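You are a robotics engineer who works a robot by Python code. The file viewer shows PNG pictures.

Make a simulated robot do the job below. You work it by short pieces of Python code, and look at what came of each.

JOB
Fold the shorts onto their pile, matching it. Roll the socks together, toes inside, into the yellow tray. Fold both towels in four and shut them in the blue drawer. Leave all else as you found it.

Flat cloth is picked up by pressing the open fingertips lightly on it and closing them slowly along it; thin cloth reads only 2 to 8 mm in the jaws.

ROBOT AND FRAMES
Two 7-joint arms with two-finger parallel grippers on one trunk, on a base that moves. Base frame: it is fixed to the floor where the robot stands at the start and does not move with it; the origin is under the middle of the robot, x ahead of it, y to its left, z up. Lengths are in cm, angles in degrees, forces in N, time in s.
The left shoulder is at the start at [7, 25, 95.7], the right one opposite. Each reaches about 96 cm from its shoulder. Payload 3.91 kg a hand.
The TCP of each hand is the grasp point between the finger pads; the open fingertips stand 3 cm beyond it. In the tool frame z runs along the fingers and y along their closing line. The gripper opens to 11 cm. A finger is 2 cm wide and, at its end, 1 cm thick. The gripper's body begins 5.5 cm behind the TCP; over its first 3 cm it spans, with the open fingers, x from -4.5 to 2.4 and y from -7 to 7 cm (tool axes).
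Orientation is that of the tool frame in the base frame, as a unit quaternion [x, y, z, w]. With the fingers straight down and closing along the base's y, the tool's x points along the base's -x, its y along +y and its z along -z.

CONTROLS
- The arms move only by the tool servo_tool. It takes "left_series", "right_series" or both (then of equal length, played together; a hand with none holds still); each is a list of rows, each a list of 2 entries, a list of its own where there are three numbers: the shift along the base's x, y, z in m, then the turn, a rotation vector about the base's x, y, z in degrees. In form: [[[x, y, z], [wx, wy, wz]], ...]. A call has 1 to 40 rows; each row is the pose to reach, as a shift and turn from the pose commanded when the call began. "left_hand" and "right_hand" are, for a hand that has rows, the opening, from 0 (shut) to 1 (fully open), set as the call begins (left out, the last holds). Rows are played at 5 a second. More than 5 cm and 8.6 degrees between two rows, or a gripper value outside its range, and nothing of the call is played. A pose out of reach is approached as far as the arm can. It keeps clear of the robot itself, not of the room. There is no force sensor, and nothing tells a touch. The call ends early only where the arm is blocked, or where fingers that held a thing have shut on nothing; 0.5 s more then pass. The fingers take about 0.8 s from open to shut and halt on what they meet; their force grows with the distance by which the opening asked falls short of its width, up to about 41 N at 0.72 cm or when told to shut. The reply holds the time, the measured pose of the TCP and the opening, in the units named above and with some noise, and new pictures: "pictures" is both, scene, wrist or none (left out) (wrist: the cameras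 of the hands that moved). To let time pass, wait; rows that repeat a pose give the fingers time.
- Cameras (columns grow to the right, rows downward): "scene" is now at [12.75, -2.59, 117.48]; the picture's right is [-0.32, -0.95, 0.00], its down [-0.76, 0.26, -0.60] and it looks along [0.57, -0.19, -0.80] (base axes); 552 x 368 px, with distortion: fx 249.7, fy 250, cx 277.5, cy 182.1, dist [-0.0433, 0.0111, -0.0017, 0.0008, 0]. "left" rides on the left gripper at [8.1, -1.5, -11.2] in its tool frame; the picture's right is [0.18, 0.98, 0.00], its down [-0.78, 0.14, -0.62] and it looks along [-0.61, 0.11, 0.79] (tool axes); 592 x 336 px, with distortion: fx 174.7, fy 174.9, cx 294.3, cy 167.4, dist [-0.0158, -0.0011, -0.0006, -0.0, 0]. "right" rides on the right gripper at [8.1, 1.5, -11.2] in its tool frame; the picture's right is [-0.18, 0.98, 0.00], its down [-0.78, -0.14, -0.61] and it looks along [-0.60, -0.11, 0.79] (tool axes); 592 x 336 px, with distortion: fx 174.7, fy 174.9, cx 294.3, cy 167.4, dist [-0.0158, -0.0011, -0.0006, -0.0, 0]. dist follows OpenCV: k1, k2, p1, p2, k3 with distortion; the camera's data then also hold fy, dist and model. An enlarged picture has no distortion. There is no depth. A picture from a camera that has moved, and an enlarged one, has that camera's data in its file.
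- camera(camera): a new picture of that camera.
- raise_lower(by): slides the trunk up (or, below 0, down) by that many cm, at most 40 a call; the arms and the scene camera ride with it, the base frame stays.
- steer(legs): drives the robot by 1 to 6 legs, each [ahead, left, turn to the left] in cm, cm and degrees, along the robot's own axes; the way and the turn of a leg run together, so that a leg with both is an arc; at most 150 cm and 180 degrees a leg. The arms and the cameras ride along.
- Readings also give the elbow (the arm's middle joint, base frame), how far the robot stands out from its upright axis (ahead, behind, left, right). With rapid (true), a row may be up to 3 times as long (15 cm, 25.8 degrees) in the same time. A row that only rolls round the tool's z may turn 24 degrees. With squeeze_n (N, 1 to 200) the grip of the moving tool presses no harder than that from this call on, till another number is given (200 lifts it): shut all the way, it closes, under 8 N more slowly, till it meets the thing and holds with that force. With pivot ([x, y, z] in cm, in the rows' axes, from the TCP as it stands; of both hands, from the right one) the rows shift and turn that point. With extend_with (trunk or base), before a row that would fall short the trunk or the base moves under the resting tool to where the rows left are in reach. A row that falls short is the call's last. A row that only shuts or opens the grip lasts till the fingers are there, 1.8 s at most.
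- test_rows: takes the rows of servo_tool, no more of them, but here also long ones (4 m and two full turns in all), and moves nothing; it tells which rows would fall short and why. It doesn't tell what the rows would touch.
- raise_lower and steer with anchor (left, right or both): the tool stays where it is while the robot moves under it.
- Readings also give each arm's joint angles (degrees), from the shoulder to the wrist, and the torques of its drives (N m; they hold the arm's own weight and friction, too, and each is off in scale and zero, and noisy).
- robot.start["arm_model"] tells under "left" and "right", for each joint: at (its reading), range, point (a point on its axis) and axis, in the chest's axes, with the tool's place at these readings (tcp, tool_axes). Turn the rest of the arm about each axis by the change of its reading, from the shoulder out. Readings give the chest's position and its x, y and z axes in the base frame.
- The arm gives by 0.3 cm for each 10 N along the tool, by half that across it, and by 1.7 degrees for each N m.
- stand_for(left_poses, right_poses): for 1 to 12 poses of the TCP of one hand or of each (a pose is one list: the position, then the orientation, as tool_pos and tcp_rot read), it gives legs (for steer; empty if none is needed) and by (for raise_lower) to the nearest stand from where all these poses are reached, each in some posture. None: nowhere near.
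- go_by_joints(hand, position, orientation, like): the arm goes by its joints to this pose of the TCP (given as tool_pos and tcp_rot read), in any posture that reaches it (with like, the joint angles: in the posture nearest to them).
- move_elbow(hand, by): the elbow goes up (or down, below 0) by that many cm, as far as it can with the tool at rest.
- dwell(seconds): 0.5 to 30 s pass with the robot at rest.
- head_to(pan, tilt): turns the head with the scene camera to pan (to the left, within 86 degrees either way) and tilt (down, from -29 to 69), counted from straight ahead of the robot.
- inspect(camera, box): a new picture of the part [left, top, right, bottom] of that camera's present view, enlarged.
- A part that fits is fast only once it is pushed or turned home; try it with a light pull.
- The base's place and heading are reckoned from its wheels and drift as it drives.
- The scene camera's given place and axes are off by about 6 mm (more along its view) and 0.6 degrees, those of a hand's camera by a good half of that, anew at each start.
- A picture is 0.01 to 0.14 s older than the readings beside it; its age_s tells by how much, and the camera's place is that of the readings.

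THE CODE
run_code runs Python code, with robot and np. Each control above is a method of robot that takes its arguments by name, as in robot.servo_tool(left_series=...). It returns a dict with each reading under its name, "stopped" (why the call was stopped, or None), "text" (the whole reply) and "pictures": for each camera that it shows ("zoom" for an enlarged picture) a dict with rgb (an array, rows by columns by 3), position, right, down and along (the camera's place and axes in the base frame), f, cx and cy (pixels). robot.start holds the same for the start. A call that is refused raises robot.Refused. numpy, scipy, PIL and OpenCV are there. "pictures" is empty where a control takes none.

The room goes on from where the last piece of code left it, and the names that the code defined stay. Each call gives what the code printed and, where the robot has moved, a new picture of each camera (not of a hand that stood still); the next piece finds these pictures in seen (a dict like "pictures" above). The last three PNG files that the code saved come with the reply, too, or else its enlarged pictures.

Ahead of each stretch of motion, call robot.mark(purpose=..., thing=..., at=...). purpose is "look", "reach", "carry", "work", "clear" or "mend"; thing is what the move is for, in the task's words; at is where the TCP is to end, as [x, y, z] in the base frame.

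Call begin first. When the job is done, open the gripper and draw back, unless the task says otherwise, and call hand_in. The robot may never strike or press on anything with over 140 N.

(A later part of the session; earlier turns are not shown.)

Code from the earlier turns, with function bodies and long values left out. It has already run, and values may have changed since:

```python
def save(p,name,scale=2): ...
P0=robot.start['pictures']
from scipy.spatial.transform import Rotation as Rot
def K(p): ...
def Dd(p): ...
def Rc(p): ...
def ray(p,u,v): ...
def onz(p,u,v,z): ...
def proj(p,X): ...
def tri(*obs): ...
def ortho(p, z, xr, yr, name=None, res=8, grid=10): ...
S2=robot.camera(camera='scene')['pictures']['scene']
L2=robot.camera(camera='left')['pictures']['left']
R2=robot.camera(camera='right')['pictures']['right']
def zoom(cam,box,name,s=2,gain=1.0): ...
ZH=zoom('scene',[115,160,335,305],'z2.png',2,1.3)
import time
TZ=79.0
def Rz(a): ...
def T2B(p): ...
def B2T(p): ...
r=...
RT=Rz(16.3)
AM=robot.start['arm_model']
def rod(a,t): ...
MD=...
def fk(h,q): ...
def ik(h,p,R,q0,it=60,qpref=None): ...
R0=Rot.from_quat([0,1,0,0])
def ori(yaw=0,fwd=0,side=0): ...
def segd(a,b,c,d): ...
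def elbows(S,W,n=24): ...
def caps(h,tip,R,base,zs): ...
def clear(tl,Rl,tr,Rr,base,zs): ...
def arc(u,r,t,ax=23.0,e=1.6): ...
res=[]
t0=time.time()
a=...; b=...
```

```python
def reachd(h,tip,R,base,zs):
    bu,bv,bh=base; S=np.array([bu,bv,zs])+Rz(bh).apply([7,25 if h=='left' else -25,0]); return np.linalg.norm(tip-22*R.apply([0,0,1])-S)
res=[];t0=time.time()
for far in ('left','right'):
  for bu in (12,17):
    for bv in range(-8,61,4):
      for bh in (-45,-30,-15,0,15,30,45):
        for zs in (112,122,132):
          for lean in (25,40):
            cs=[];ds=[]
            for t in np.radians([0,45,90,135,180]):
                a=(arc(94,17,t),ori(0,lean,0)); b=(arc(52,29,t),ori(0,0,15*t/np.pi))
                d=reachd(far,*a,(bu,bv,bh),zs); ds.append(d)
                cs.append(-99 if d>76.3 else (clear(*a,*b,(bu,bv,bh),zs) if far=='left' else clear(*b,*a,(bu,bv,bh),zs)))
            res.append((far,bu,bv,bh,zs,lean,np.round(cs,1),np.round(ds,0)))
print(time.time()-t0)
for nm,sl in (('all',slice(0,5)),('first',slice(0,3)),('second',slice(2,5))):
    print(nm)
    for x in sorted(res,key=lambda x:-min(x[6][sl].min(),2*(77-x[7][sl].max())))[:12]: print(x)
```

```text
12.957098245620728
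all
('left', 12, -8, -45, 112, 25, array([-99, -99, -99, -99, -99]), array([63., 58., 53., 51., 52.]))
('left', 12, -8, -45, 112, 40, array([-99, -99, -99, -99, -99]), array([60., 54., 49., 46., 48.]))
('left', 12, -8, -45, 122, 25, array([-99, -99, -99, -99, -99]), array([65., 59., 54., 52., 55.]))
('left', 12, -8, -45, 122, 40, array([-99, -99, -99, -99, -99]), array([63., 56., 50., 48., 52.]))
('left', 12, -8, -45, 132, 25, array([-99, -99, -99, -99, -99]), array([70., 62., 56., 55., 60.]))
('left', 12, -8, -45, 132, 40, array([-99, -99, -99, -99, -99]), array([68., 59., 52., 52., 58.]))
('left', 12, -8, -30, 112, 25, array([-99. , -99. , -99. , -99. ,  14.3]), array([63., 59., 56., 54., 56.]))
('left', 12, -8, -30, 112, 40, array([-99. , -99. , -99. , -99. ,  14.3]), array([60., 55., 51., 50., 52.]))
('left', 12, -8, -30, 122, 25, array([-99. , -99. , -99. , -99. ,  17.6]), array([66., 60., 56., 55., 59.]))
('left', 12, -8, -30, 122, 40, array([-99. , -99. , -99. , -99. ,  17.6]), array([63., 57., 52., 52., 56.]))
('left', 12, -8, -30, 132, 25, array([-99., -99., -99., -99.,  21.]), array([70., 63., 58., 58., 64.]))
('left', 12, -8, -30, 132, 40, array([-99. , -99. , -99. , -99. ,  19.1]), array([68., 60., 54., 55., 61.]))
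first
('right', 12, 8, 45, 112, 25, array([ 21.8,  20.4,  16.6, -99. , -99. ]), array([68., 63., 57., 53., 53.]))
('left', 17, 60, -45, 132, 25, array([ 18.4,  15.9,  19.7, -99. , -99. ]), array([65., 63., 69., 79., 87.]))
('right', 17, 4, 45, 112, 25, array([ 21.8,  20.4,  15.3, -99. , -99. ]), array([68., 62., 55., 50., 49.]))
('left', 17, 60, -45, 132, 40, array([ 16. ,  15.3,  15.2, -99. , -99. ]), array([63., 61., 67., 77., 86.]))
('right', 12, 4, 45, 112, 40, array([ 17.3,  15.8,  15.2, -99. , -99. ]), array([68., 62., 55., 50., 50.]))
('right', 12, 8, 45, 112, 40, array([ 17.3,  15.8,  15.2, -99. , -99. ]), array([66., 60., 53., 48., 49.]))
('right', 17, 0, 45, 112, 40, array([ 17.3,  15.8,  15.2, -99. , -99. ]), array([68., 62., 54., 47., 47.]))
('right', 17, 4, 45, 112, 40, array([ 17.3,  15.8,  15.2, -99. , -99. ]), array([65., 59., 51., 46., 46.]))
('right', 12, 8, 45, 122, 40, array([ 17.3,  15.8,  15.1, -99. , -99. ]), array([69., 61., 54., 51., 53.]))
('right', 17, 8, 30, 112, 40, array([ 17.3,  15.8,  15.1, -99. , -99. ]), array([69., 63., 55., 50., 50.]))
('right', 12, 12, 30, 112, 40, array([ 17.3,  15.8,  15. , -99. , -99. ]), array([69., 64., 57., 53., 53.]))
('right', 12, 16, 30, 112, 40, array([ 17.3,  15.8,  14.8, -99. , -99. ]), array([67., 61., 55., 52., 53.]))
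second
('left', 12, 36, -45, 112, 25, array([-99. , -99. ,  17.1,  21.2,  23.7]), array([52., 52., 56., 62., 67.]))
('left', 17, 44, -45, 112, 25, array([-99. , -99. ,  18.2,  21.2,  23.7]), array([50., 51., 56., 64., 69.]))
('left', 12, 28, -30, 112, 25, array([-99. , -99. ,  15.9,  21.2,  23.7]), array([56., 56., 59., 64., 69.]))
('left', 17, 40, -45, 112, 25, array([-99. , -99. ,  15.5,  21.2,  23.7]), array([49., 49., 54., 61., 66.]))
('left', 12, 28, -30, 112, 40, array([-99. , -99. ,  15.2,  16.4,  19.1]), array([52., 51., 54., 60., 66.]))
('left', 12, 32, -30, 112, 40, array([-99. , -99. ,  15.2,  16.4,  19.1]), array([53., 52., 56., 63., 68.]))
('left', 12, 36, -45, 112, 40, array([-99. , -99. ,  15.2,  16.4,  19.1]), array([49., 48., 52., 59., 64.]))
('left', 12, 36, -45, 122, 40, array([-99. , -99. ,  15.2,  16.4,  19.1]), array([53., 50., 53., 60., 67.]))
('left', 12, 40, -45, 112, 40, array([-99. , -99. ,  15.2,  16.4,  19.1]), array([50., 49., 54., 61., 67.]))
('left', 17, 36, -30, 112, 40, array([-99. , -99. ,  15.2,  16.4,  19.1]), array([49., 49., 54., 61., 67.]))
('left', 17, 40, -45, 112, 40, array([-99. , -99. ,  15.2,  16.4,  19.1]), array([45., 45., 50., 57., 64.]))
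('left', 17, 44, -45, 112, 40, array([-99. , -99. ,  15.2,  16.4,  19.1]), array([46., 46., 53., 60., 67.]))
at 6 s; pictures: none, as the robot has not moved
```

```python
LAST=dict(r) if False else None
def state():
    global LAST
    return LAST
LAST=robot.camera(camera='scene'); print(LAST.keys())
for nm,far,sl in (('second','right',slice(2,5)),('first','left',slice(0,3))):
    print(nm,far)
    for x in sorted([x for x in res if x[0]==far],key=lambda x:-min(x[6][sl].min(),2*(77-x[7][sl].max())))[:14]: print(x)
for far in ('left','right'):
    print(far,'4 of 5')
    for x in sorted([x for x in res if x[0]==far],key=lambda x:-np.sort(x[6])[1])[:8]: print(x)
```

```text
dict_keys(['stopped', 'text', 'taken', 'pictures'])
second right
('right', 17, -8, 30, 132, 25, array([-99. , -99. ,  17.3,  11.7,  17.8]), array([89., 81., 71., 66., 67.]))
('right', 17, -8, 30, 132, 40, array([-99. , -99. ,  14.6,  11.4,  16.5]), array([87., 79., 69., 64., 66.]))
('right', 17, -8, 30, 122, 25, array([-99. , -99. ,  18. ,  10.9,  11.8]), array([86., 79., 70., 63., 63.]))
('right', 17, -8, 30, 122, 40, array([-99. ,  15.8,  15.1,  10.9,  11.8]), array([84., 76., 67., 60., 61.]))
('right', 17, -4, 15, 122, 40, array([-99. , -99. ,  13.5,  10.1,   9.8]), array([87., 80., 71., 64., 65.]))
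('right', 17, 0, 15, 122, 40, array([-99. , -99. ,  14. ,  10. ,   9.2]), array([84., 77., 68., 62., 63.]))
('right', 17, 0, 15, 122, 25, array([-99. , -99. ,  16. ,   8.9,  12.3]), array([86., 79., 71., 65., 66.]))
('right', 17, 0, 15, 132, 40, array([-99. , -99. ,  13.2,   8.4,  13.6]), array([87., 79., 70., 65., 68.]))
('right', 17, -8, 15, 122, 40, array([-99. , -99. ,  12.7,  10.3,  10.2]), array([90., 83., 73., 67., 67.]))
('right', 17, -4, 15, 132, 40, array([-99. , -99. ,  12.5,   9.4,  11. ]), array([90., 82., 73., 68., 69.]))
('right', 17, 0, 15, 132, 25, array([-99. , -99. ,  14.8,   8.4,  16.6]), array([89., 81., 73., 68., 70.]))
('right', 12, 0, 15, 112, 40, array([-99. , -99. ,  12.8,   8.7,   7.3]), array([84., 79., 71., 65., 64.]))
('right', 12, 0, 15, 122, 40, array([-99. , -99. ,  11.9,   7.2,   8.6]), array([87., 80., 72., 66., 67.]))
('right', 17, -8, 15, 112, 40, array([-99. , -99. ,  13.4,  11.1,   7.1]), array([88., 81., 73., 65., 64.]))
first left
('left', 17, 60, -45, 132, 25, array([ 18.4,  15.9,  19.7, -99. , -99. ]), array([65., 63., 69., 79., 87.]))
('left', 17, 60, -45, 132, 40, array([ 16. ,  15.3,  15.2, -99. , -99. ]), array([63., 61., 67., 77., 86.]))
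('left', 12, 60, -45, 122, 40, array([ 14.2,  14.4,  15.2, -99. , -99. ]), array([62., 61., 68., 77., 85.]))
('left', 17, 56, -30, 132, 40, array([ 13.7,  14.1,  15.1, -99. , -99. ]), array([67., 65., 70., 80., 89.]))
('left', 17, 52, -30, 132, 25, array([ 17.9,  13.4,  19. , -99. , -99. ]), array([66., 65., 70., 79., 87.]))
('left', 17, 52, -30, 132, 40, array([ 14.5,  13.4,  15.2, -99. , -99. ]), array([65., 62., 67., 77., 86.]))
('left', 17, 56, -30, 122, 40, array([ 13.1,  14.4,  15.2, -99. , -99. ]), array([62., 62., 68., 78., 85.]))
('left', 12, 52, -30, 122, 40, array([ 12.5,  12.7,  14.7, -99. , -99. ]), array([63., 63., 69., 78., 85.]))
('left', 17, 60, -45, 122, 25, array([ 12.5,  15. ,  19.7, -99. , -99. ]), array([60., 61., 67., 77., 84.]))
('left', 17, 60, -45, 122, 40, array([ 12.5,  15. ,  15.2,  16.4, -99. ]), array([58., 58., 65., 74., 82.]))
('left', 17, 44, -15, 132, 40, array([ 13.1,  12.1,  14.7, -99. , -99. ]), array([67., 64., 69., 78., 86.]))
('left', 12, 52, -30, 132, 40, array([ 12.4,  12.1,  14.2, -99. , -99. ]), array([68., 66., 71., 80., 89.]))
('left', 12, 60, -45, 122, 25, array([ 14.5,  17.4,  18.6, -99. , -99. ]), array([64., 64., 71., 80., 87.]))
('left', 17, 44, -15, 132, 25, array([ 16. ,  12.1,  16.5, -99. , -99. ]), array([69., 67., 71., 80., 88.]))
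left 4 of 5
('left', 12, 52, -45, 112, 40, array([-99. ,  13. ,  15.2,  16.4,  19.1]), array([54., 55., 62., 70., 76.]))
('left', 17, 60, -45, 122, 40, array([ 12.5,  15. ,  15.2,  16.4, -99. ]), array([58., 58., 65., 74., 82.]))
('left', 17, 52, -30, 122, 40, array([ 12. ,  12.5,  15.2,  16.4, -99. ]), array([60., 59., 65., 75., 82.]))
('left', 17, 56, -45, 112, 40, array([-99. ,  12. ,  15.2,  16.4,  19.1]), array([52., 53., 61., 70., 76.]))
('left', 17, 48, -30, 132, 40, array([ 15.4,  11.5,  15.2,  16.4, -99. ]), array([63., 60., 65., 74., 83.]))
('left', 17, 40, -15, 132, 40, array([ 14. ,  11.1,  14.9,  16.4, -99. ]), array([65., 62., 66., 75., 83.]))
('left', 12, 48, -45, 122, 40, array([-99. ,  10.8,  15.2,  16.4,  19.1]), array([56., 55., 60., 68., 76.]))
('left', 12, 48, -45, 112, 40, array([-99. ,  10.5,  15.2,  16.4,  19.1]), array([52., 53., 59., 67., 73.]))
right 4 of 5
('right', 17, -8, 30, 122, 40, array([-99. ,  15.8,  15.1,  10.9,  11.8]), array([84., 76., 67., 60., 61.]))
('right', 17, -8, 45, 112, 40, array([ 17.3,  15.8,  15.2,   9.4, -99. ]), array([75., 68., 59., 52., 51.]))
('right', 17, 0, 30, 112, 40, array([ 17.3,  15.8,  15.2,   8.5, -99. ]), array([75., 69., 60., 54., 53.]))
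('right', 17, -8, 30, 112, 40, array([-99. ,  15.8,  15.2,  11.8,   6.7]), array([81., 75., 66., 59., 57.]))
('right', 17, 4, 30, 112, 40, array([ 17.3,  15.8,  15.2,   6.4, -99. ]), array([72., 66., 58., 52., 51.]))
('right', 12, 12, 15, 112, 40, array([ 17.3,  15.8,  13.6,   5.8, -99. ]), array([76., 71., 64., 59., 59.]))
('right', 17, 4, 30, 112, 25, array([ 21.8,  20.4,  17.1,   5.8, -99. ]), array([74., 69., 62., 56., 55.]))
('right', 17, 4, 30, 122, 40, array([ 17.3,  15.8,  15.2,   5.3, -99. ]), array([75., 67., 59., 54., 55.]))
at 6 s; pictures: none, as the robot has not moved
```

```python
ST={k:v for k,v in r.items()} if 'left_tool_pos' in r else None
CUR={'left':(np.array([49.23,9.91,115.69]),Rot.from_quat([-0.001,1.0,0.003,-0.004])),'right':(np.array([45.46,-35.62,110.89]),Rot.from_quat([0.002,1.0,0.001,-0.005]))}
def rows_for(h,poses,cur=None):
    p0,r0=(cur or CUR)[h]
    return [[list(map(float,(np.array(p)-p0)/100)),list(map(float,(R*r0.inv()).as_rotvec(degrees=True)))] for p,R in poses]
for z in (55,62,68,74,80):
    out=None
    for x in range(34,8,-2):
        t=robot.test_rows(right_series=rows_for('right',[(np.array([45,-10,z]),Rz(180)*R0 if False else R0),(np.array([x,0,z]),R0)]))
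        if 'short' in t['text']: out=(x,t['text'][:150]);break
    print(z,out)
print(robot.test_rows(right_series=rows_for('right',[(np.array([45,-10,90]),R0)])))
```

```text
55 None
62 None
68 None
74 None
80 None
{'stopped': None, 'text': 'every row is in reach', 'every row is in reach': '', 'pictures': {}}
at 6 s; pictures: scene
```

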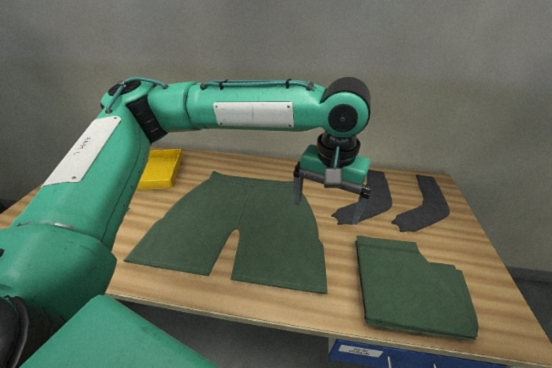

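```python
for z in (55,68,80,90):
    out=None
    for x in range(26,-20,-2):
        t=robot.test_rows(right_series=rows_for('right',[(np.array([45,-10,z]),R0),(np.array([x,0,z]),R0)]))
        if 'short' in t['text']: out=(x,t['text'][:150]);break
    print(z,out)
BASE=np.array([-0.07,-0.03,-0.1]); ZSH=125.45
def virt(pose,base,zs=None):
    """pose (table frame tcp,R) as seen from virtual base (u,v,heading rel. table) -> present base frame"""
    p,R=pose; Rb=Rz(base[2]); Rn=Rz(BASE[2])
    q=Rn.apply(Rb.inv().apply(np.array(p)-[base[0],base[1],0]))+[BASE[0],BASE[1],0 if zs is None else ZSH-zs]
    return q,Rn*Rb.inv()*R
def tcp(tip,R): return np.array(tip,float)-3*R.apply([0,0,1]),R
def vtest(L,Rr,bases,zs=None):
    kw={}
    if L: kw['left_series']=rows_for('left',[virt(p,b,zs) for p,b in zip(L,bases)])
    if Rr: kw['right_series']=rows_for('right',[virt(p,b,zs) for p,b in zip(Rr,bases)])
    return robot.test_rows(**kw)['text']
def foldpath(b1,b2,lean=25,sL=20,sR=45):
    L=[];Rr=[];B=[]
    L.append(tcp([94,40,90],ori(0,lean,0)));Rr.append(tcp([52,52,90],ori(0,0,0)));B.append(b1)
    d=(b1[1]-b2[1])/2
    tl=np.arccos(min(1,d/17))*0.9; tr=np.arccos(d/29)*0.95
    for s in (0,.5,1):
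        L.append(tcp(arc(94,17,tl*s),ori(0,lean,0)));Rr.append(tcp(arc(52,29,tr*s),ori(0,0,10*s)));B.append(b1)
    for s in (.5,0):
        L.append(tcp(arc(94,17,np.pi-tl*s),ori(0,lean,sL*(1-s))));Rr.append(tcp(arc(52,29,np.pi-tr*s),ori(0,0,10+(sR-10)*(1-s))));B.append(b2)
    return L,Rr,B
for bu in (15,19):
  for h in (-16.3,-5):
    for v1 in (38,42,46):
        b1=(bu,v1,h);b2=(bu,v1-20,h)
        print(b1,b2,vtest(*foldpath(b1,b2))[:230])
```

```text
55 (4, "right hand would fall short: row 2 (row 2: the arm would meet the robot's body; short by 0.7 cm and 0.0 degrees; no clear posture reaches the last pos")
68 (4, "right hand would fall short: row 2 (row 2: the arm would meet the robot's body; short by 0.9 cm and 0.0 degrees; no clear posture reaches the last pos")
80 (4, "right hand would fall short: row 2 (row 2: the arm would meet the robot's body; short by 1.0 cm and 0.0 degrees; no clear posture reaches the last pos")
90 (18, "right hand would fall short: row 2 (row 2: the arm would meet the robot's body; short by 1.4 cm and 0.0 degrees; the last pose is in reach with the tr")
(15, 38, -16.3) (15, 18, -16.3) every row is in reach
(15, 42, -16.3) (15, 22, -16.3) every row is in reach
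(15, 46, -16.3) (15, 26, -16.3) left hand would fall short: row 6 (row 6: the arm is stretched; short by 2.2 cm and 4.0 degrees; the last pose is in reach with the trunk moved by -10.0 cm; with extend_with the robot looks for a place from which the rows are in r
(15, 38, -5) (15, 18, -5) left hand would fall short: row 6 (row 6: joint 2 at its end (1 is at the shoulder); short by 2.7 cm and 4.0 degrees; the last pose is in reach with the trunk moved by -10.0 cm; with extend_with the robot looks for a place from wh
(15, 42, -5) (15, 22, -5) left hand would fall short: row 6 (row 6: joint 2 at its end (1 is at the shoulder); short by 5.7 cm and 8.0 degrees; the last pose is in reach with the trunk moved by -25.0 cm; with extend_with the robot looks for a place from wh
(15, 46, -5) (15, 26, -5) left hand would fall short: row 5, 6 (row 5: joint 2 at its end (1 is at the shoulder); short by 1.4 cm and 2.0 degrees; no clear posture reaches the last pose from here; it does with the base 7.1 cm ahead and -7.1 to the left and
(19, 38, -16.3) (19, 18, -16.3) every row is in reach
(19, 42, -16.3) (19, 22, -16.3) every row is in reach
(19, 46, -16.3) (19, 26, -16.3) every row is in reach
(19, 38, -5) (19, 18, -5) every row is in reach
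(19, 42, -5) (19, 22, -5) left hand would fall short: row 6 (row 6: the arm would meet the robot's body; short by 2.3 cm and 4.0 degrees; the last pose is in reach with the trunk moved by -10.0 cm; with extend_with the robot looks for a place from which th
(19, 46, -5) (19, 26, -5) left hand would fall short: row 6 (row 6: joint 2 at its end (1 is at the shoulder); short by 5.5 cm and 7.0 degrees; no clear posture reaches the last pose from here; it does with the base 7.1 cm ahead and -7.1 to the left; with
at 6 s; pictures: scene
```

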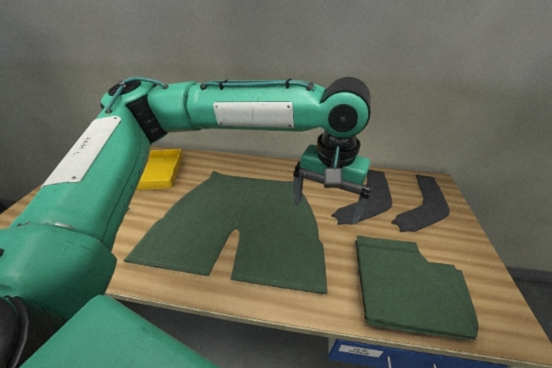

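```python
def foldpath1(b,lean=25,sL=20,sR=45,far='left'):
    L=[tcp([94,40,90],ori(0,lean,0))];Rr=[tcp([52,52,90],ori(0,0,0))]
    for s in np.linspace(0,1,7):
        k=max(0,2*s-1)
        L.append(tcp(arc(94,17,np.pi*s),ori(0,lean,sL*k)));Rr.append(tcp(arc(52,29,np.pi*s),ori(0,0,sR*k)))
    return (L,Rr,[b]*len(L)) if far=='left' else (Rr,L,[b]*len(L))
t0=time.time(); ok=[]
for bu in (18,23):
  for h in (-16.3,-28):
    for v1 in (26,30,34,38,42):
        t=vtest(*foldpath1((bu,v1,h)))
        print((bu,v1,h),t[:110].replace('\n',' '))
print(time.time()-t0)
```

```text
(18, 26, -16.3) right hand would fall short: row 1, 2, 3 (row 1: the arm would meet the robot's body; short by 8.8 cm and 2.0 
(18, 30, -16.3) left hand would fall short: row 8 (row 8: the arm would meet the robot's body; short by 3.4 cm and 3.0 degrees
(18, 34, -16.3) left hand would fall short: row 8 (row 8: joint 2 at its end (1 is at the shoulder); short by 7.1 cm and 5.0 d
(18, 38, -16.3) left hand would fall short: row 7, 8 (row 7: the arm would meet the robot's body; short by 2.0 cm and 2.0 degr
(18, 42, -16.3) left hand would fall short: row 7, 8 (row 7: joint 2 at its end (1 is at the shoulder); short by 5.2 cm and 4.
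(18, 26, -28) right hand would fall short: row 1, 2, 3, 4 (row 1: the arm would meet the robot's body; short by 23.8 cm and 
(18, 30, -28) right hand would fall short: row 1, 2, 3, 4 (row 1: the arm would meet the robot's body; short by 18.5 cm and 
(18, 34, -28) left hand would fall short: row 8 (row 8: the arm is stretched; short by 0.3 cm and 0.0 degrees; the last pose
(18, 38, -28) left hand would fall short: row 8 (row 8: joint 4 at its end (1 is at the shoulder); short by 3.9 cm and 3.0 d
(18, 42, -28) left hand would fall short: row 8 (row 8: the arm is stretched; short by 7.9 cm and 6.0 degrees; no clear post
(23, 26, -16.3) right hand would fall short: row 1, 2, 3, 4, 5, 6, 7 (row 1: the arm would meet the robot's body; short by 9.5
(23, 30, -16.3) right hand would fall short: row 1, 2, 3, 4, 5, 6, 7 (row 1: the arm would meet the robot's body; short by 13.
(23, 34, -16.3) left hand would fall short: row 8 (row 8: joint 2 at its end (1 is at the shoulder); short by 3.2 cm and 3.0 d
(23, 38, -16.3) left hand would fall short: row 8 (row 8: the arm would meet the robot's body; short by 7.1 cm and 5.0 degrees
(23, 42, -16.3) left hand would fall short: row 7, 8 (row 7: the arm would meet the robot's body; short by 2.1 cm and 2.0 degr
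(23, 26, -28) right hand would fall short: row 1, 2, 3, 4, 5 (row 1: the arm would meet the robot's body; short by 31.7 cm a
(23, 30, -28) right hand would fall short: row 1, 2, 3, 4, 5 (row 1: the arm would meet the robot's body; short by 27.1 cm a
(23, 34, -28) right hand would fall short: row 1, 2, 3, 4 (row 1: the arm would meet the robot's body; short by 22.6 cm and 
(23, 38, -28) right hand would fall short: row 1, 2, 3, 4 (row 1: the arm would meet the robot's body; short by 17.9 cm and 
(23, 42, -28) left hand would fall short: row 8 (row 8: joint 2 at its end (1 is at the shoulder); short by 3.9 cm and 3.0 d
17.243210554122925
at 6 s; pictures: scene
```

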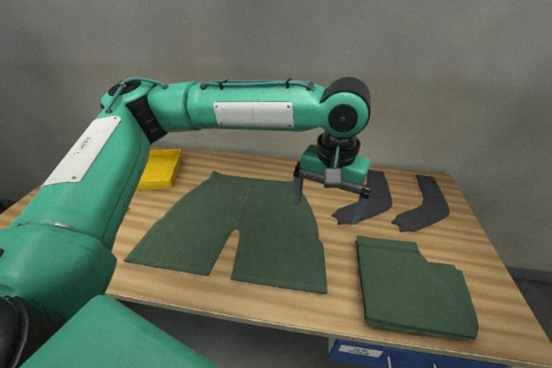

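```python
def sync(r,hands=('left','right')):
    global BASE,ZSH,LAST
    LAST=r
    for h in hands: CUR[h]=(np.array(r[h+'_tool_pos']),Rot.from_quat(r[h+'_tcp_rot']))
    BASE=np.array(r['robot x, y, heading']); ZSH=r['chest position'][2]
def show(r):
    s='t %.1f stop=%s base(T) %s hd %.1f zs %.1f\n'%(r['t'],r['stopped'],B2T([*r['robot x, y, heading'][:2],0])[:2],r['robot x, y, heading'][2]-16.3,r['chest position'][2])
    for h in ('left','right'):
        p=np.array(r[h+'_tool_pos']);R=Rot.from_quat(r[h+'_tcp_rot'])
        s+=' %s tip(T) %s err %s %.1fdeg w %.2f q %s\n'%(h,B2T(p+3*R.apply([0,0,1])),B2T(p-CUR[h][0]),(R*CUR[h][1].inv()).magnitude()*57.3,r[h+'_gripper_width'],np.round(r[h+'_joint angles']).astype(int).tolist())
    print(s,end='')
def drive(u,v,hd,**kw):
    tgt=T2B([u,v,0])[:2]; d=Rz(-BASE[2]).apply([*(tgt-BASE[:2]),0]); turn=hd+16.3-BASE[2]
    if abs(turn)>0.6:   # constant twist: arc
        a=np.radians(turn); V=np.array([[np.sin(a),-(1-np.cos(a))],[1-np.cos(a),np.sin(a)]])/a; d=np.linalg.solve(V,d[:2])
    else: turn=0.
    r=robot.steer(legs=[[float(d[0]),float(d[1]),float(turn)]],**kw); sync(r); show(r); return r
robot.mark(purpose="reach",thing="shorts",at=list(T2B([94,40,82])))
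r=drive(18,40,-16.3)
r=robot.head_to(pan=8,tilt=55); sync(r)
S3=r['pictures']['scene']; L3=robot.camera(camera='left')['pictures']['left']; R3=robot.camera(camera='right')['pictures']['right']
def tp(p):
    """picture with its camera given in the table frame"""
    q=dict(p)
    for k in ('position','right','down','along'): q[k]=B2T(p[k])
    return q
save(S3,'s.png'); save(L3,'l.png')
ortho(tp(S3),TZ,(35,118),(-70,110),'o1.png',res=7);
```

```text
t 8.9 stop=None base(T) [18.57 40.91] hd -16.4 zs 125.5
 left tip(T) [ 68.25  36.68 112.82] err [0. 0. 0.] 0.0deg w 11.00 q [97, 34, -83, 114, 100, -98, 81]
 right tip(T) [ 52.05  -6.   107.91] err [0. 0. 0.] 0.0deg w 11.00 q [88, 73, -80, 124, 94, -97, 51]
at 10 s; pictures: scene, right, left, s.png, l.png, o1.png
```

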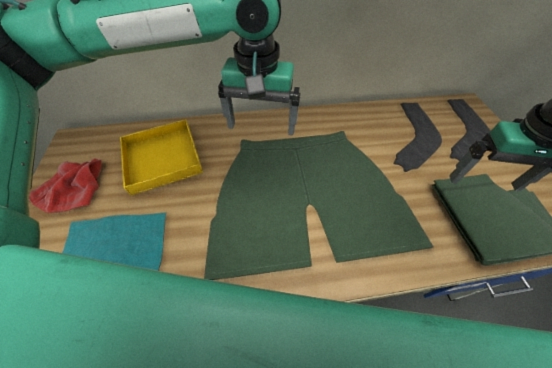

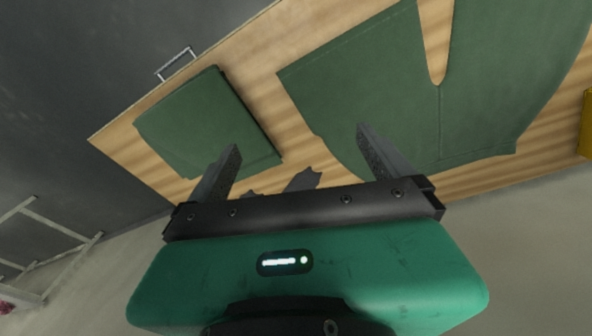

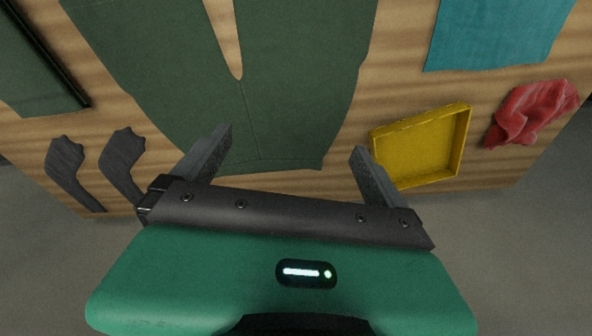

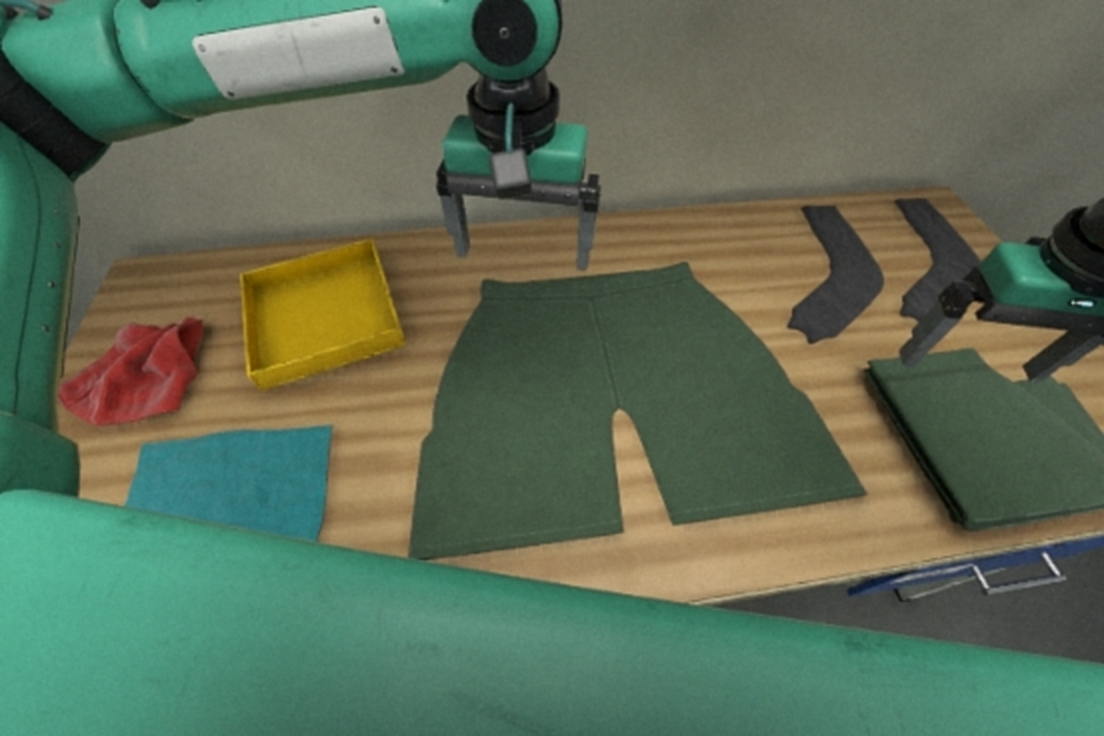

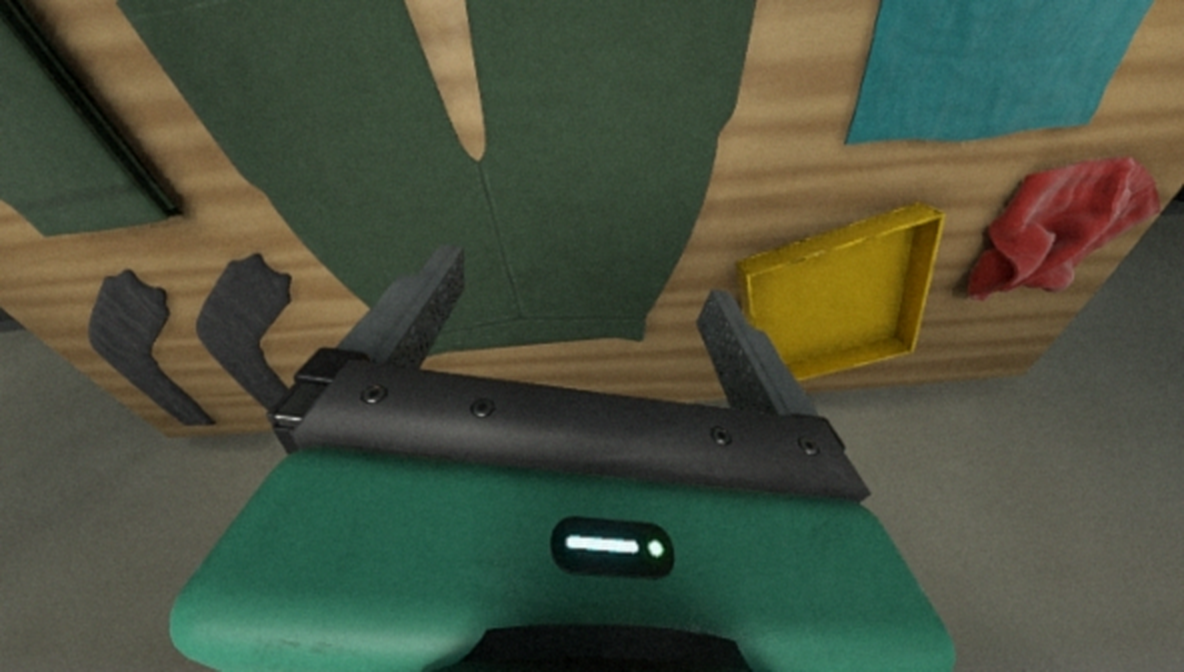

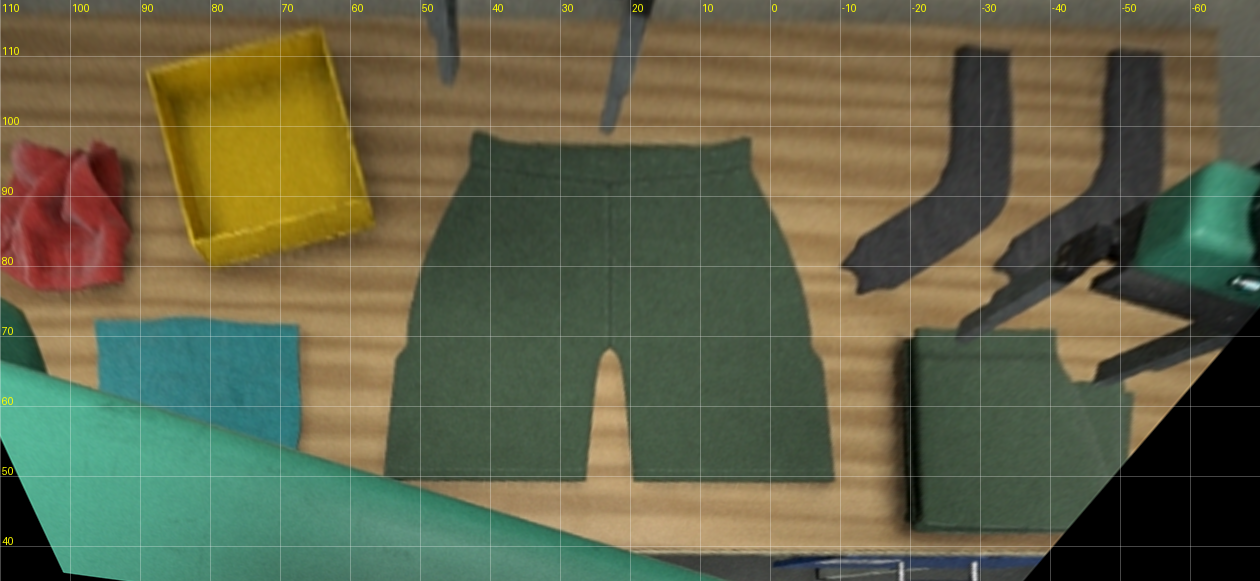

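```python
from scipy.spatial.transform import Slerp
from scipy.interpolate import BSpline
def tipT(h):
    p,R=CUR[h]; return B2T(p+3*R.apply([0,0,1])),RT.inv()*R
def toB(tip,R): 
    Rb=RT*R; return T2B(tip)-3*Rb.apply([0,0,1]),Rb
def dense(start,wps,n=400,smooth=True):
    """wps: list of (tip,R) in the table frame; corners rounded. equal parameter share for each leg"""
    P=np.array([start[0]]+[np.array(w[0],float) for w in wps]); Rs=Rot.concatenate([start[1]]+[w[1] for w in wps]); m=len(P)-1
    s=np.linspace(0,m,n); X=np.c_[[np.interp(s,np.arange(m+1),P[:,i]) for i in range(3)]].T; Q=Slerp(np.arange(m+1),Rs)(s)
    if smooth and m>1:
        f=0.35 if smooth is True else smooth
        for j in range(1,m):
            la,lb=np.linalg.norm(P[j]-P[j-1]),np.linalg.norm(P[j+1]-P[j])
            if min(la,lb)<1e-3: continue
            A=P[j]+f*(P[j-1]-P[j]);B=P[j]+f*(P[j+1]-P[j]); k=abs(s-j)<f; t=((s[k]-j+f)/(2*f))[:,None]
            X[k]=(1-t)**2*A+2*t*(1-t)*P[j]+t*t*B
    return X,Q
def plan(left=None,right=None,v=3.5,w=7.,smooth=True,hold=0,roll=None):
    D={h:dense(tipT(h),wp,smooth=smooth) for h,wp in (('left',left),('right',right)) if wp}
    cost=0
    for h,(X,Q) in D.items():
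        C=X-3*Q.apply([0,0,1])
        cost=np.maximum(cost,np.maximum(np.linalg.norm(np.diff(C,axis=0),axis=1)/v,np.degrees((Q[1:]*Q[:-1].inv()).magnitude())/w))
    c=np.r_[0,np.cumsum(cost+1e-9)]; tot=c[-1]
    n=max(1,int(np.ceil(tot+ (1.0 if tot>2.5 else 0))))
    st=np.ones(n)
    if tot>2.5: st[0]=st[-1]=0.5
    tt=np.cumsum(st)/st.sum()*tot; idx=np.interp(tt,c,np.arange(len(c)))
    out={}
    for h,(X,Q) in D.items():
        x=np.c_[[np.interp(idx,np.arange(len(c)),X[:,i]) for i in range(3)]].T; q=Slerp(np.arange(len(c)),Q)(np.clip(idx,0,len(c)-1))
        out[h]=[toB(x[i],q[i]) for i in range(n)]; out[h]+= [out[h][-1]]*hold
    return out
def check(pl):
    n=len(next(iter(pl.values()))); ii=np.unique(np.linspace(0,n-1,min(n,40)).round().astype(int))
    return robot.test_rows(**{h+'_series':rows_for(h,[pl[h][i] for i in ii]) for h in pl})['text']
def play(pl,lw=None,rw=None,quiet=False,**kw):
    global LAST,BASE,ZSH
    n=len(next(iter(pl.values())))
    for i in range(0,n,40):
        a={h+'_series':rows_for(h,pl[h][i:i+40]) for h in pl}
        if lw is not None: a['left_hand']=lw/11
        if rw is not None: a['right_hand']=rw/11
        r=robot.servo_tool(**a,**kw); LAST=r; BASE=np.array(r['robot x, y, heading']); ZSH=r['chest position'][2]
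        for h in pl: CUR[h]=pl[h][i:i+40][-1]
        if r['stopped'] or 'short' in r['text']:
            print('!!',r['text'][:700]); show(r); sync(r,tuple(pl)); return r
    if not quiet: show(r)
    return r
def move(left=None,right=None,lw=None,rw=None,v=3.5,w=7.,smooth=True,hold=0,test=True,quiet=False,**kw):
    pl=plan(left,right,v,w,smooth,hold)
    if test:
        t=check(pl)
        if 'short' in t: raise RuntimeError(t)
    return play(pl,lw,rw,quiet,**kw)
def cam(c): return tp(robot.camera(camera=c)['pictures'][c])
for lean in (10,15,20):
  for b2 in ((20,19,-16.4),(22,19,-16.4)):
    print(lean,b2,vtest(*foldpath((18.6,40.9,-16.4),b2,lean=lean))[:150])
pl=plan(left=[([90,40.5,97],ori(0,12,0)),([95,40.2,84],ori(0,15,0))],right=[([52,40,99],ori()),([52,52,84],ori())])
print(len(pl['left']),check(pl))
```

```text
10 (20, 19, -16.4) every row is in reach
10 (22, 19, -16.4) every row is in reach
15 (20, 19, -16.4) every row is in reach
15 (22, 19, -16.4) every row is in reach
20 (20, 19, -16.4) every row is in reach
20 (22, 19, -16.4) every row is in reach
20 every row is in reach
at 10 s; pictures: scene
```

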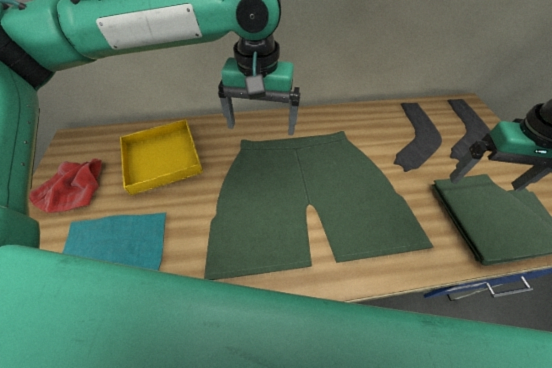

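```python
robot.mark(purpose="reach",thing="shorts (left waist and hem corners)",at=list(T2B([95,40,87])))
r=move(left=[([90,40.5,97],ori(0,8,0)),([95,39.8,84],ori(0,10,0))],right=[([52,40,99],ori()),([52,51.8,84],ori())],lw=4.6,rw=4.6,v=4.2)
L4=cam('left');R4=cam('right');S4=cam('scene')
save(L4,'l.png');save(R4,'r.png');save(S4,'s.png')
```

```text
t 14.6 stop=None base(T) [18.57 40.93] hd -16.4 zs 125.5
 left tip(T) [94.91 39.88 84.11] err [-0.08  0.09  0.12] 0.4deg w 4.56 q [75, 28, -94, 68, 72, -70, 62]
 right tip(T) [51.95 51.87 84.16] err [-0.05  0.08  0.16] 0.2deg w 4.60 q [68, -13, -105, 98, 67, -84, 99]
at 15 s; pictures: scene, right, left, l.png, r.png, s.png
```

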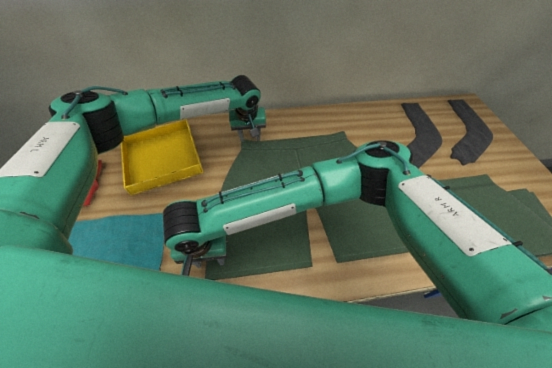

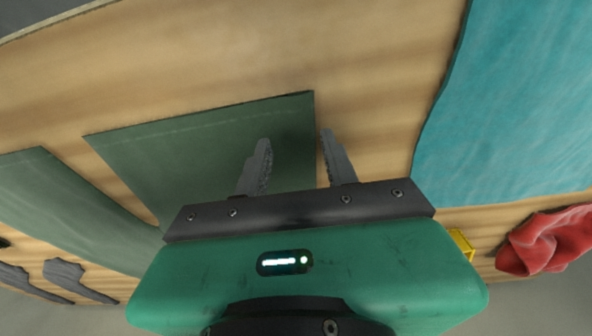

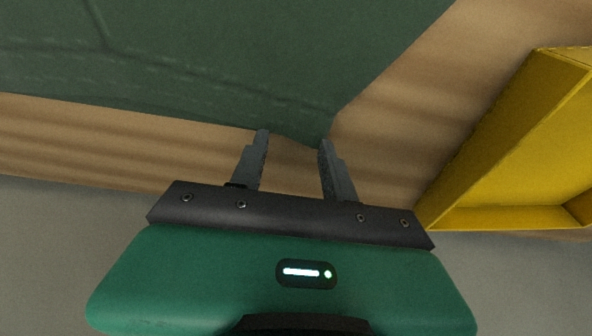

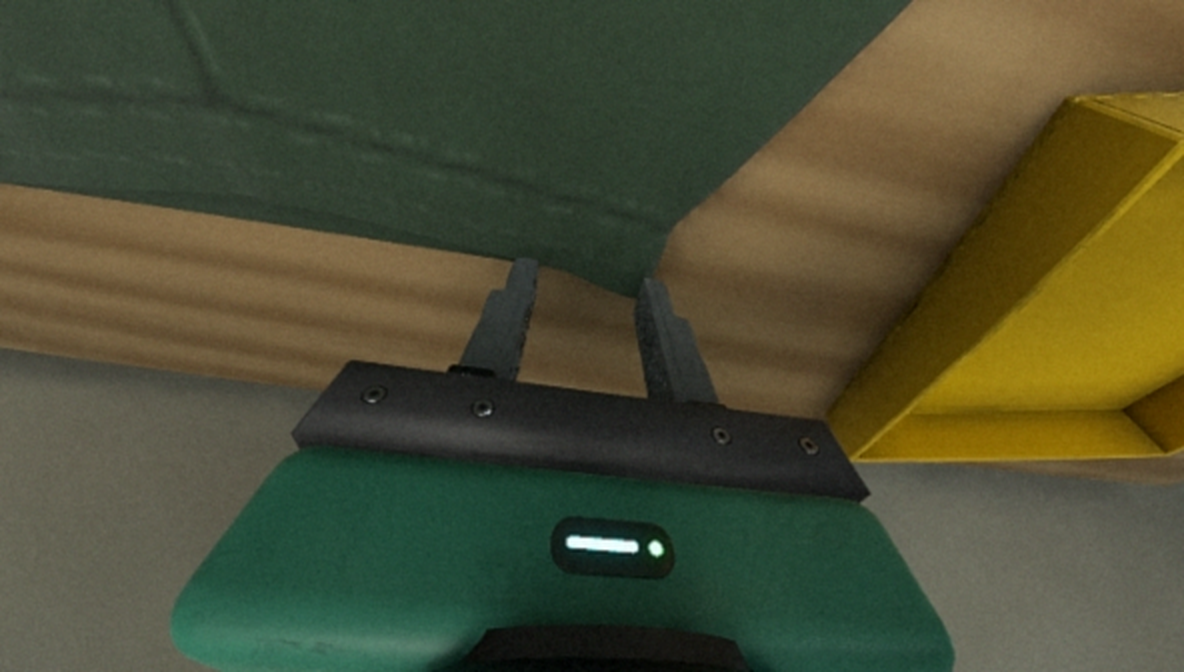

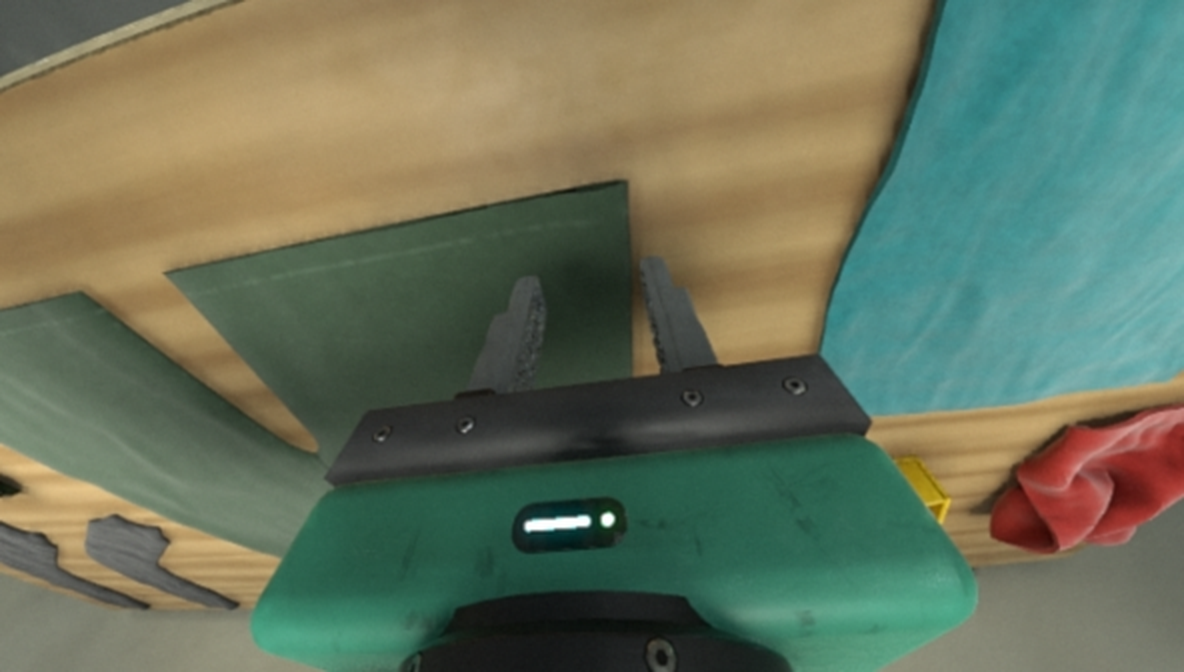

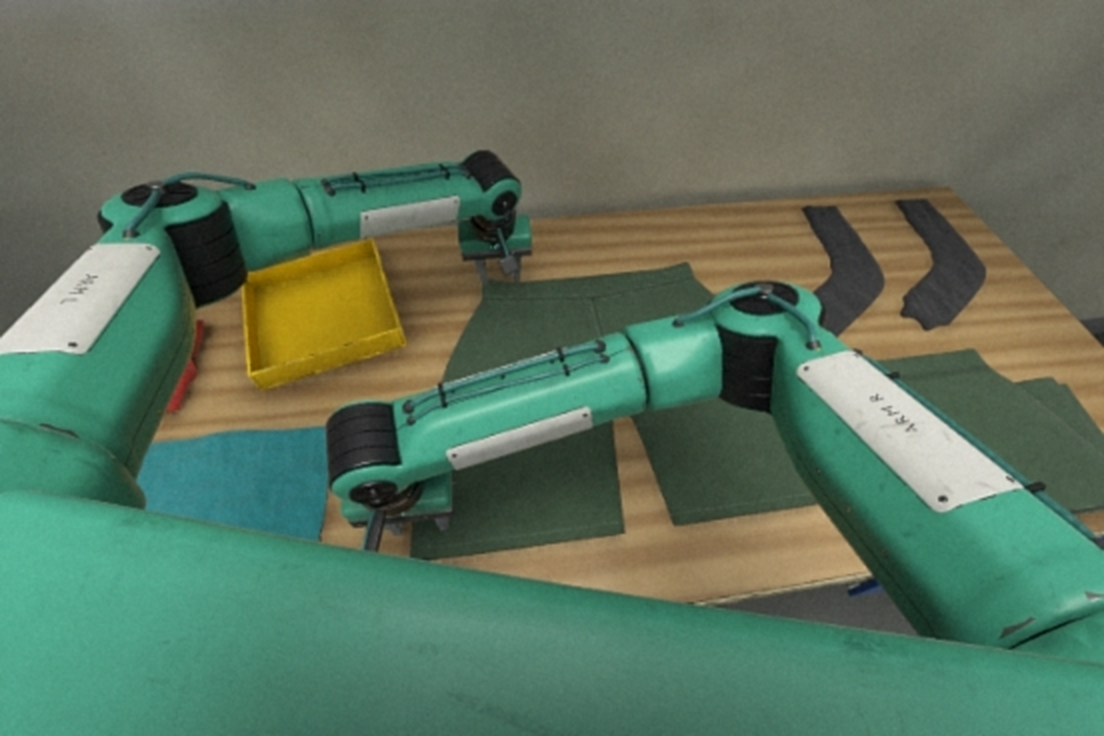

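```python
S3t,L3t,R3t=tp(S3),tp(L3),tp(R3)
print('hemLi',tri((R4,164/2,273/2),(S3t,623/2,532/2)), tri((R4,164/2,273/2),(R3t,456,-0.0)) if False else '')
print('hemLo',tri((R4,627/2,181/2),(S3t,409/2,558/2)))
print('hemRi',tri((R4,81/2,292/2),(S3t,673/2,524/2),(R3t,416,-1)))
print('seamT',tri((L4,213/2,100/2),(L3t,521/2,317/2),(S3t,594/2,298/2)))
print('waistL',tri((L4,645/2,299/2),(L3t,643/2,341/2),(S3t,483/2,279/2)))
for z in (79,80):
    print(z,onz(R4,627/2,181/2,z),onz(R4,164/2,273/2,z),onz(R4,81/2,292/2,z),onz(L4,213/2,100/2,z),onz(L4,672/2,228/2,z),onz(L4,645/2,299/2,z))
# finger tips in the pictures
for h,p in (('left',L4),('right',R4)):
    t,R=tipT(h); print(h,proj(p,[t+R.apply([x,y,0]) for x in (1,-1) for y in (-2.3,2.3)])*2)
ortho(R4,TZ+.5,(38,70),(35,75),'o1.png',res=20,grid=5);ortho(L4,TZ+.5,(80,110),(15,60),'o2.png',res=20,grid=5);
```

```text
hemLi (array([48.83, 26.56, 80.03]), [0.15, 0.15]) 
hemLo (array([48.57, 54.26, 82.07]), [0.41, 0.41])
hemRi (array([49.21, 19.52, 79.83]), [0.41, 0.14, 0.52])
seamT (array([91.3 , 22.96, 79.87]), [0.35, 0.71, 0.64])
waistL (array([94.87, 42.5 , 84.15]), [0.27, 0.56, 0.83])
79 [48.96 54.44 79.  ] [48.96 25.09 79.  ] [49.02 17.92 79.  ] [91.87 21.68 79.  ] [94.06 44.35 79.  ] [99.48 44.44 79.  ]
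80 [48.7  54.39 80.  ] [48.69 26.56 80.  ] [48.75 19.77 80.  ] [91.45 22.63 80.  ] [93.52 44.02 80.  ] [98.64 44.1  80.  ]
left [[539.15 257.24]
 [638.88 274.15]
 [535.14 295.14]
 [628.06 309.79]]
right [[534.03 276.9 ]
 [634.14 260.36]
 [545.17 312.43]
 [638.41 298.2 ]]
at 15 s; pictures: o1.png, o2.png
```

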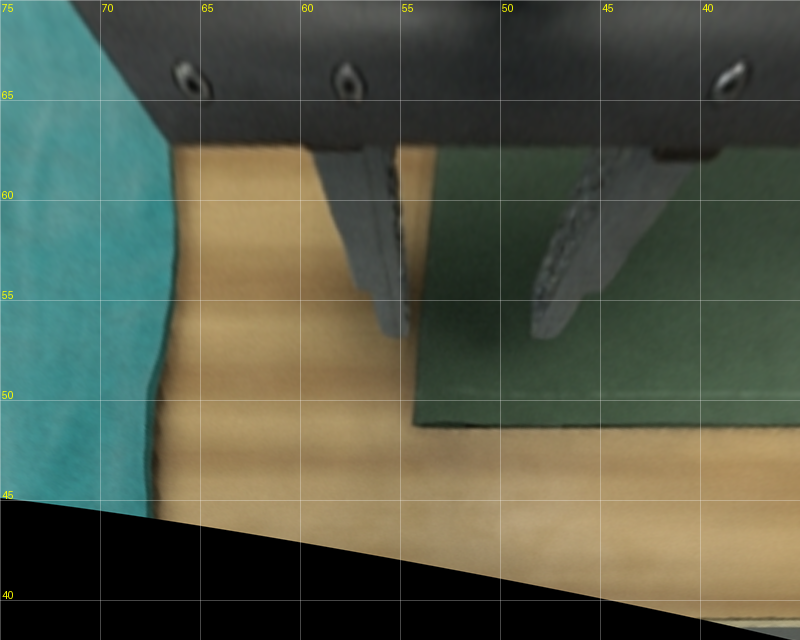

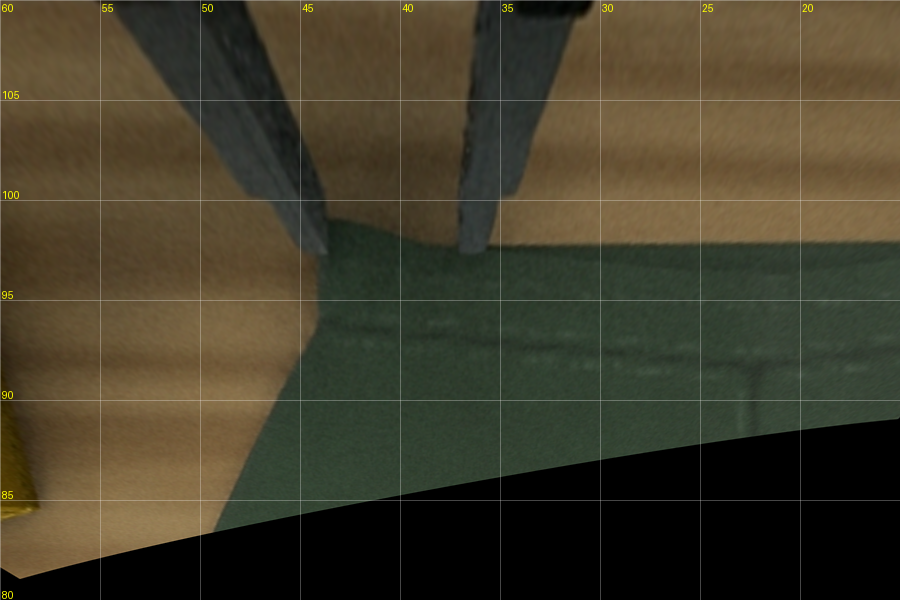

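```python
def mtip(h,r=None):
    r=r or LAST; p=np.array(r[h+'_tool_pos']);R=Rot.from_quat(r[h+'_tcp_rot']); return B2T(p+3*R.apply([0,0,1]))
r=move(left=[([95.3,40.0,80.5],ori(0,10,0))],right=[([51.2,50.7,80.5],ori())],v=1.5)
print(r['left_joint torques'],r['right_joint torques'])
for z in (79.9,79.4):
    r=move(left=[([95.3,40.0,z],ori(0,10,0))],right=[([51.2,50.7,z],ori())],v=1.5,test=False)
    print(r['left_joint torques'],r['right_joint torques'])
    if mtip('left')[2]-z>0.35 or mtip('right')[2]-z>0.35: break
a=zoom('left',[220,90,380,200],'l.png',1.5,1.3);b=zoom('right',[220,90,380,200],'r.png',1.5,1.3)
```

```text
t 15.8 stop=None base(T) [18.57 40.93] hd -16.4 zs 125.5
 left tip(T) [95.16 40.11 80.75] err [-0.13  0.12  0.26] 0.4deg w 4.56 q [73, 26, -96, 65, 72, -66, 60]
 right tip(T) [51.07 50.79 80.65] err [-0.12  0.1   0.15] 0.3deg w 4.60 q [66, -11, -108, 98, 64, -82, 99]
[24.14, 0.28, 6.92, 1.14, 0.04, -0.09, -0.32] [18.67, -3.92, 8.37, 3.45, -0.05, -0.04, -0.04]
t 16.5 stop=None base(T) [18.57 40.93] hd -16.4 zs 125.5
 left tip(T) [95.2  40.08 80.68] err [-0.09  0.09  0.78] 0.4deg w 4.56 q [73, 26, -96, 64, 72, -66, 60]
 right tip(T) [51.02 50.78 80.07] err [-0.17  0.09  0.17] 0.2deg w 4.60 q [65, -11, -108, 98, 64, -82, 99]
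[19.24, -0.21, 4.64, -0.01, 0.15, 0.07, -0.3] [19.41, -3.8, 8.22, 3.37, 0.06, -0.08, 0.03]
at 16 s; pictures: scene, right, left, l.png, r.png
```

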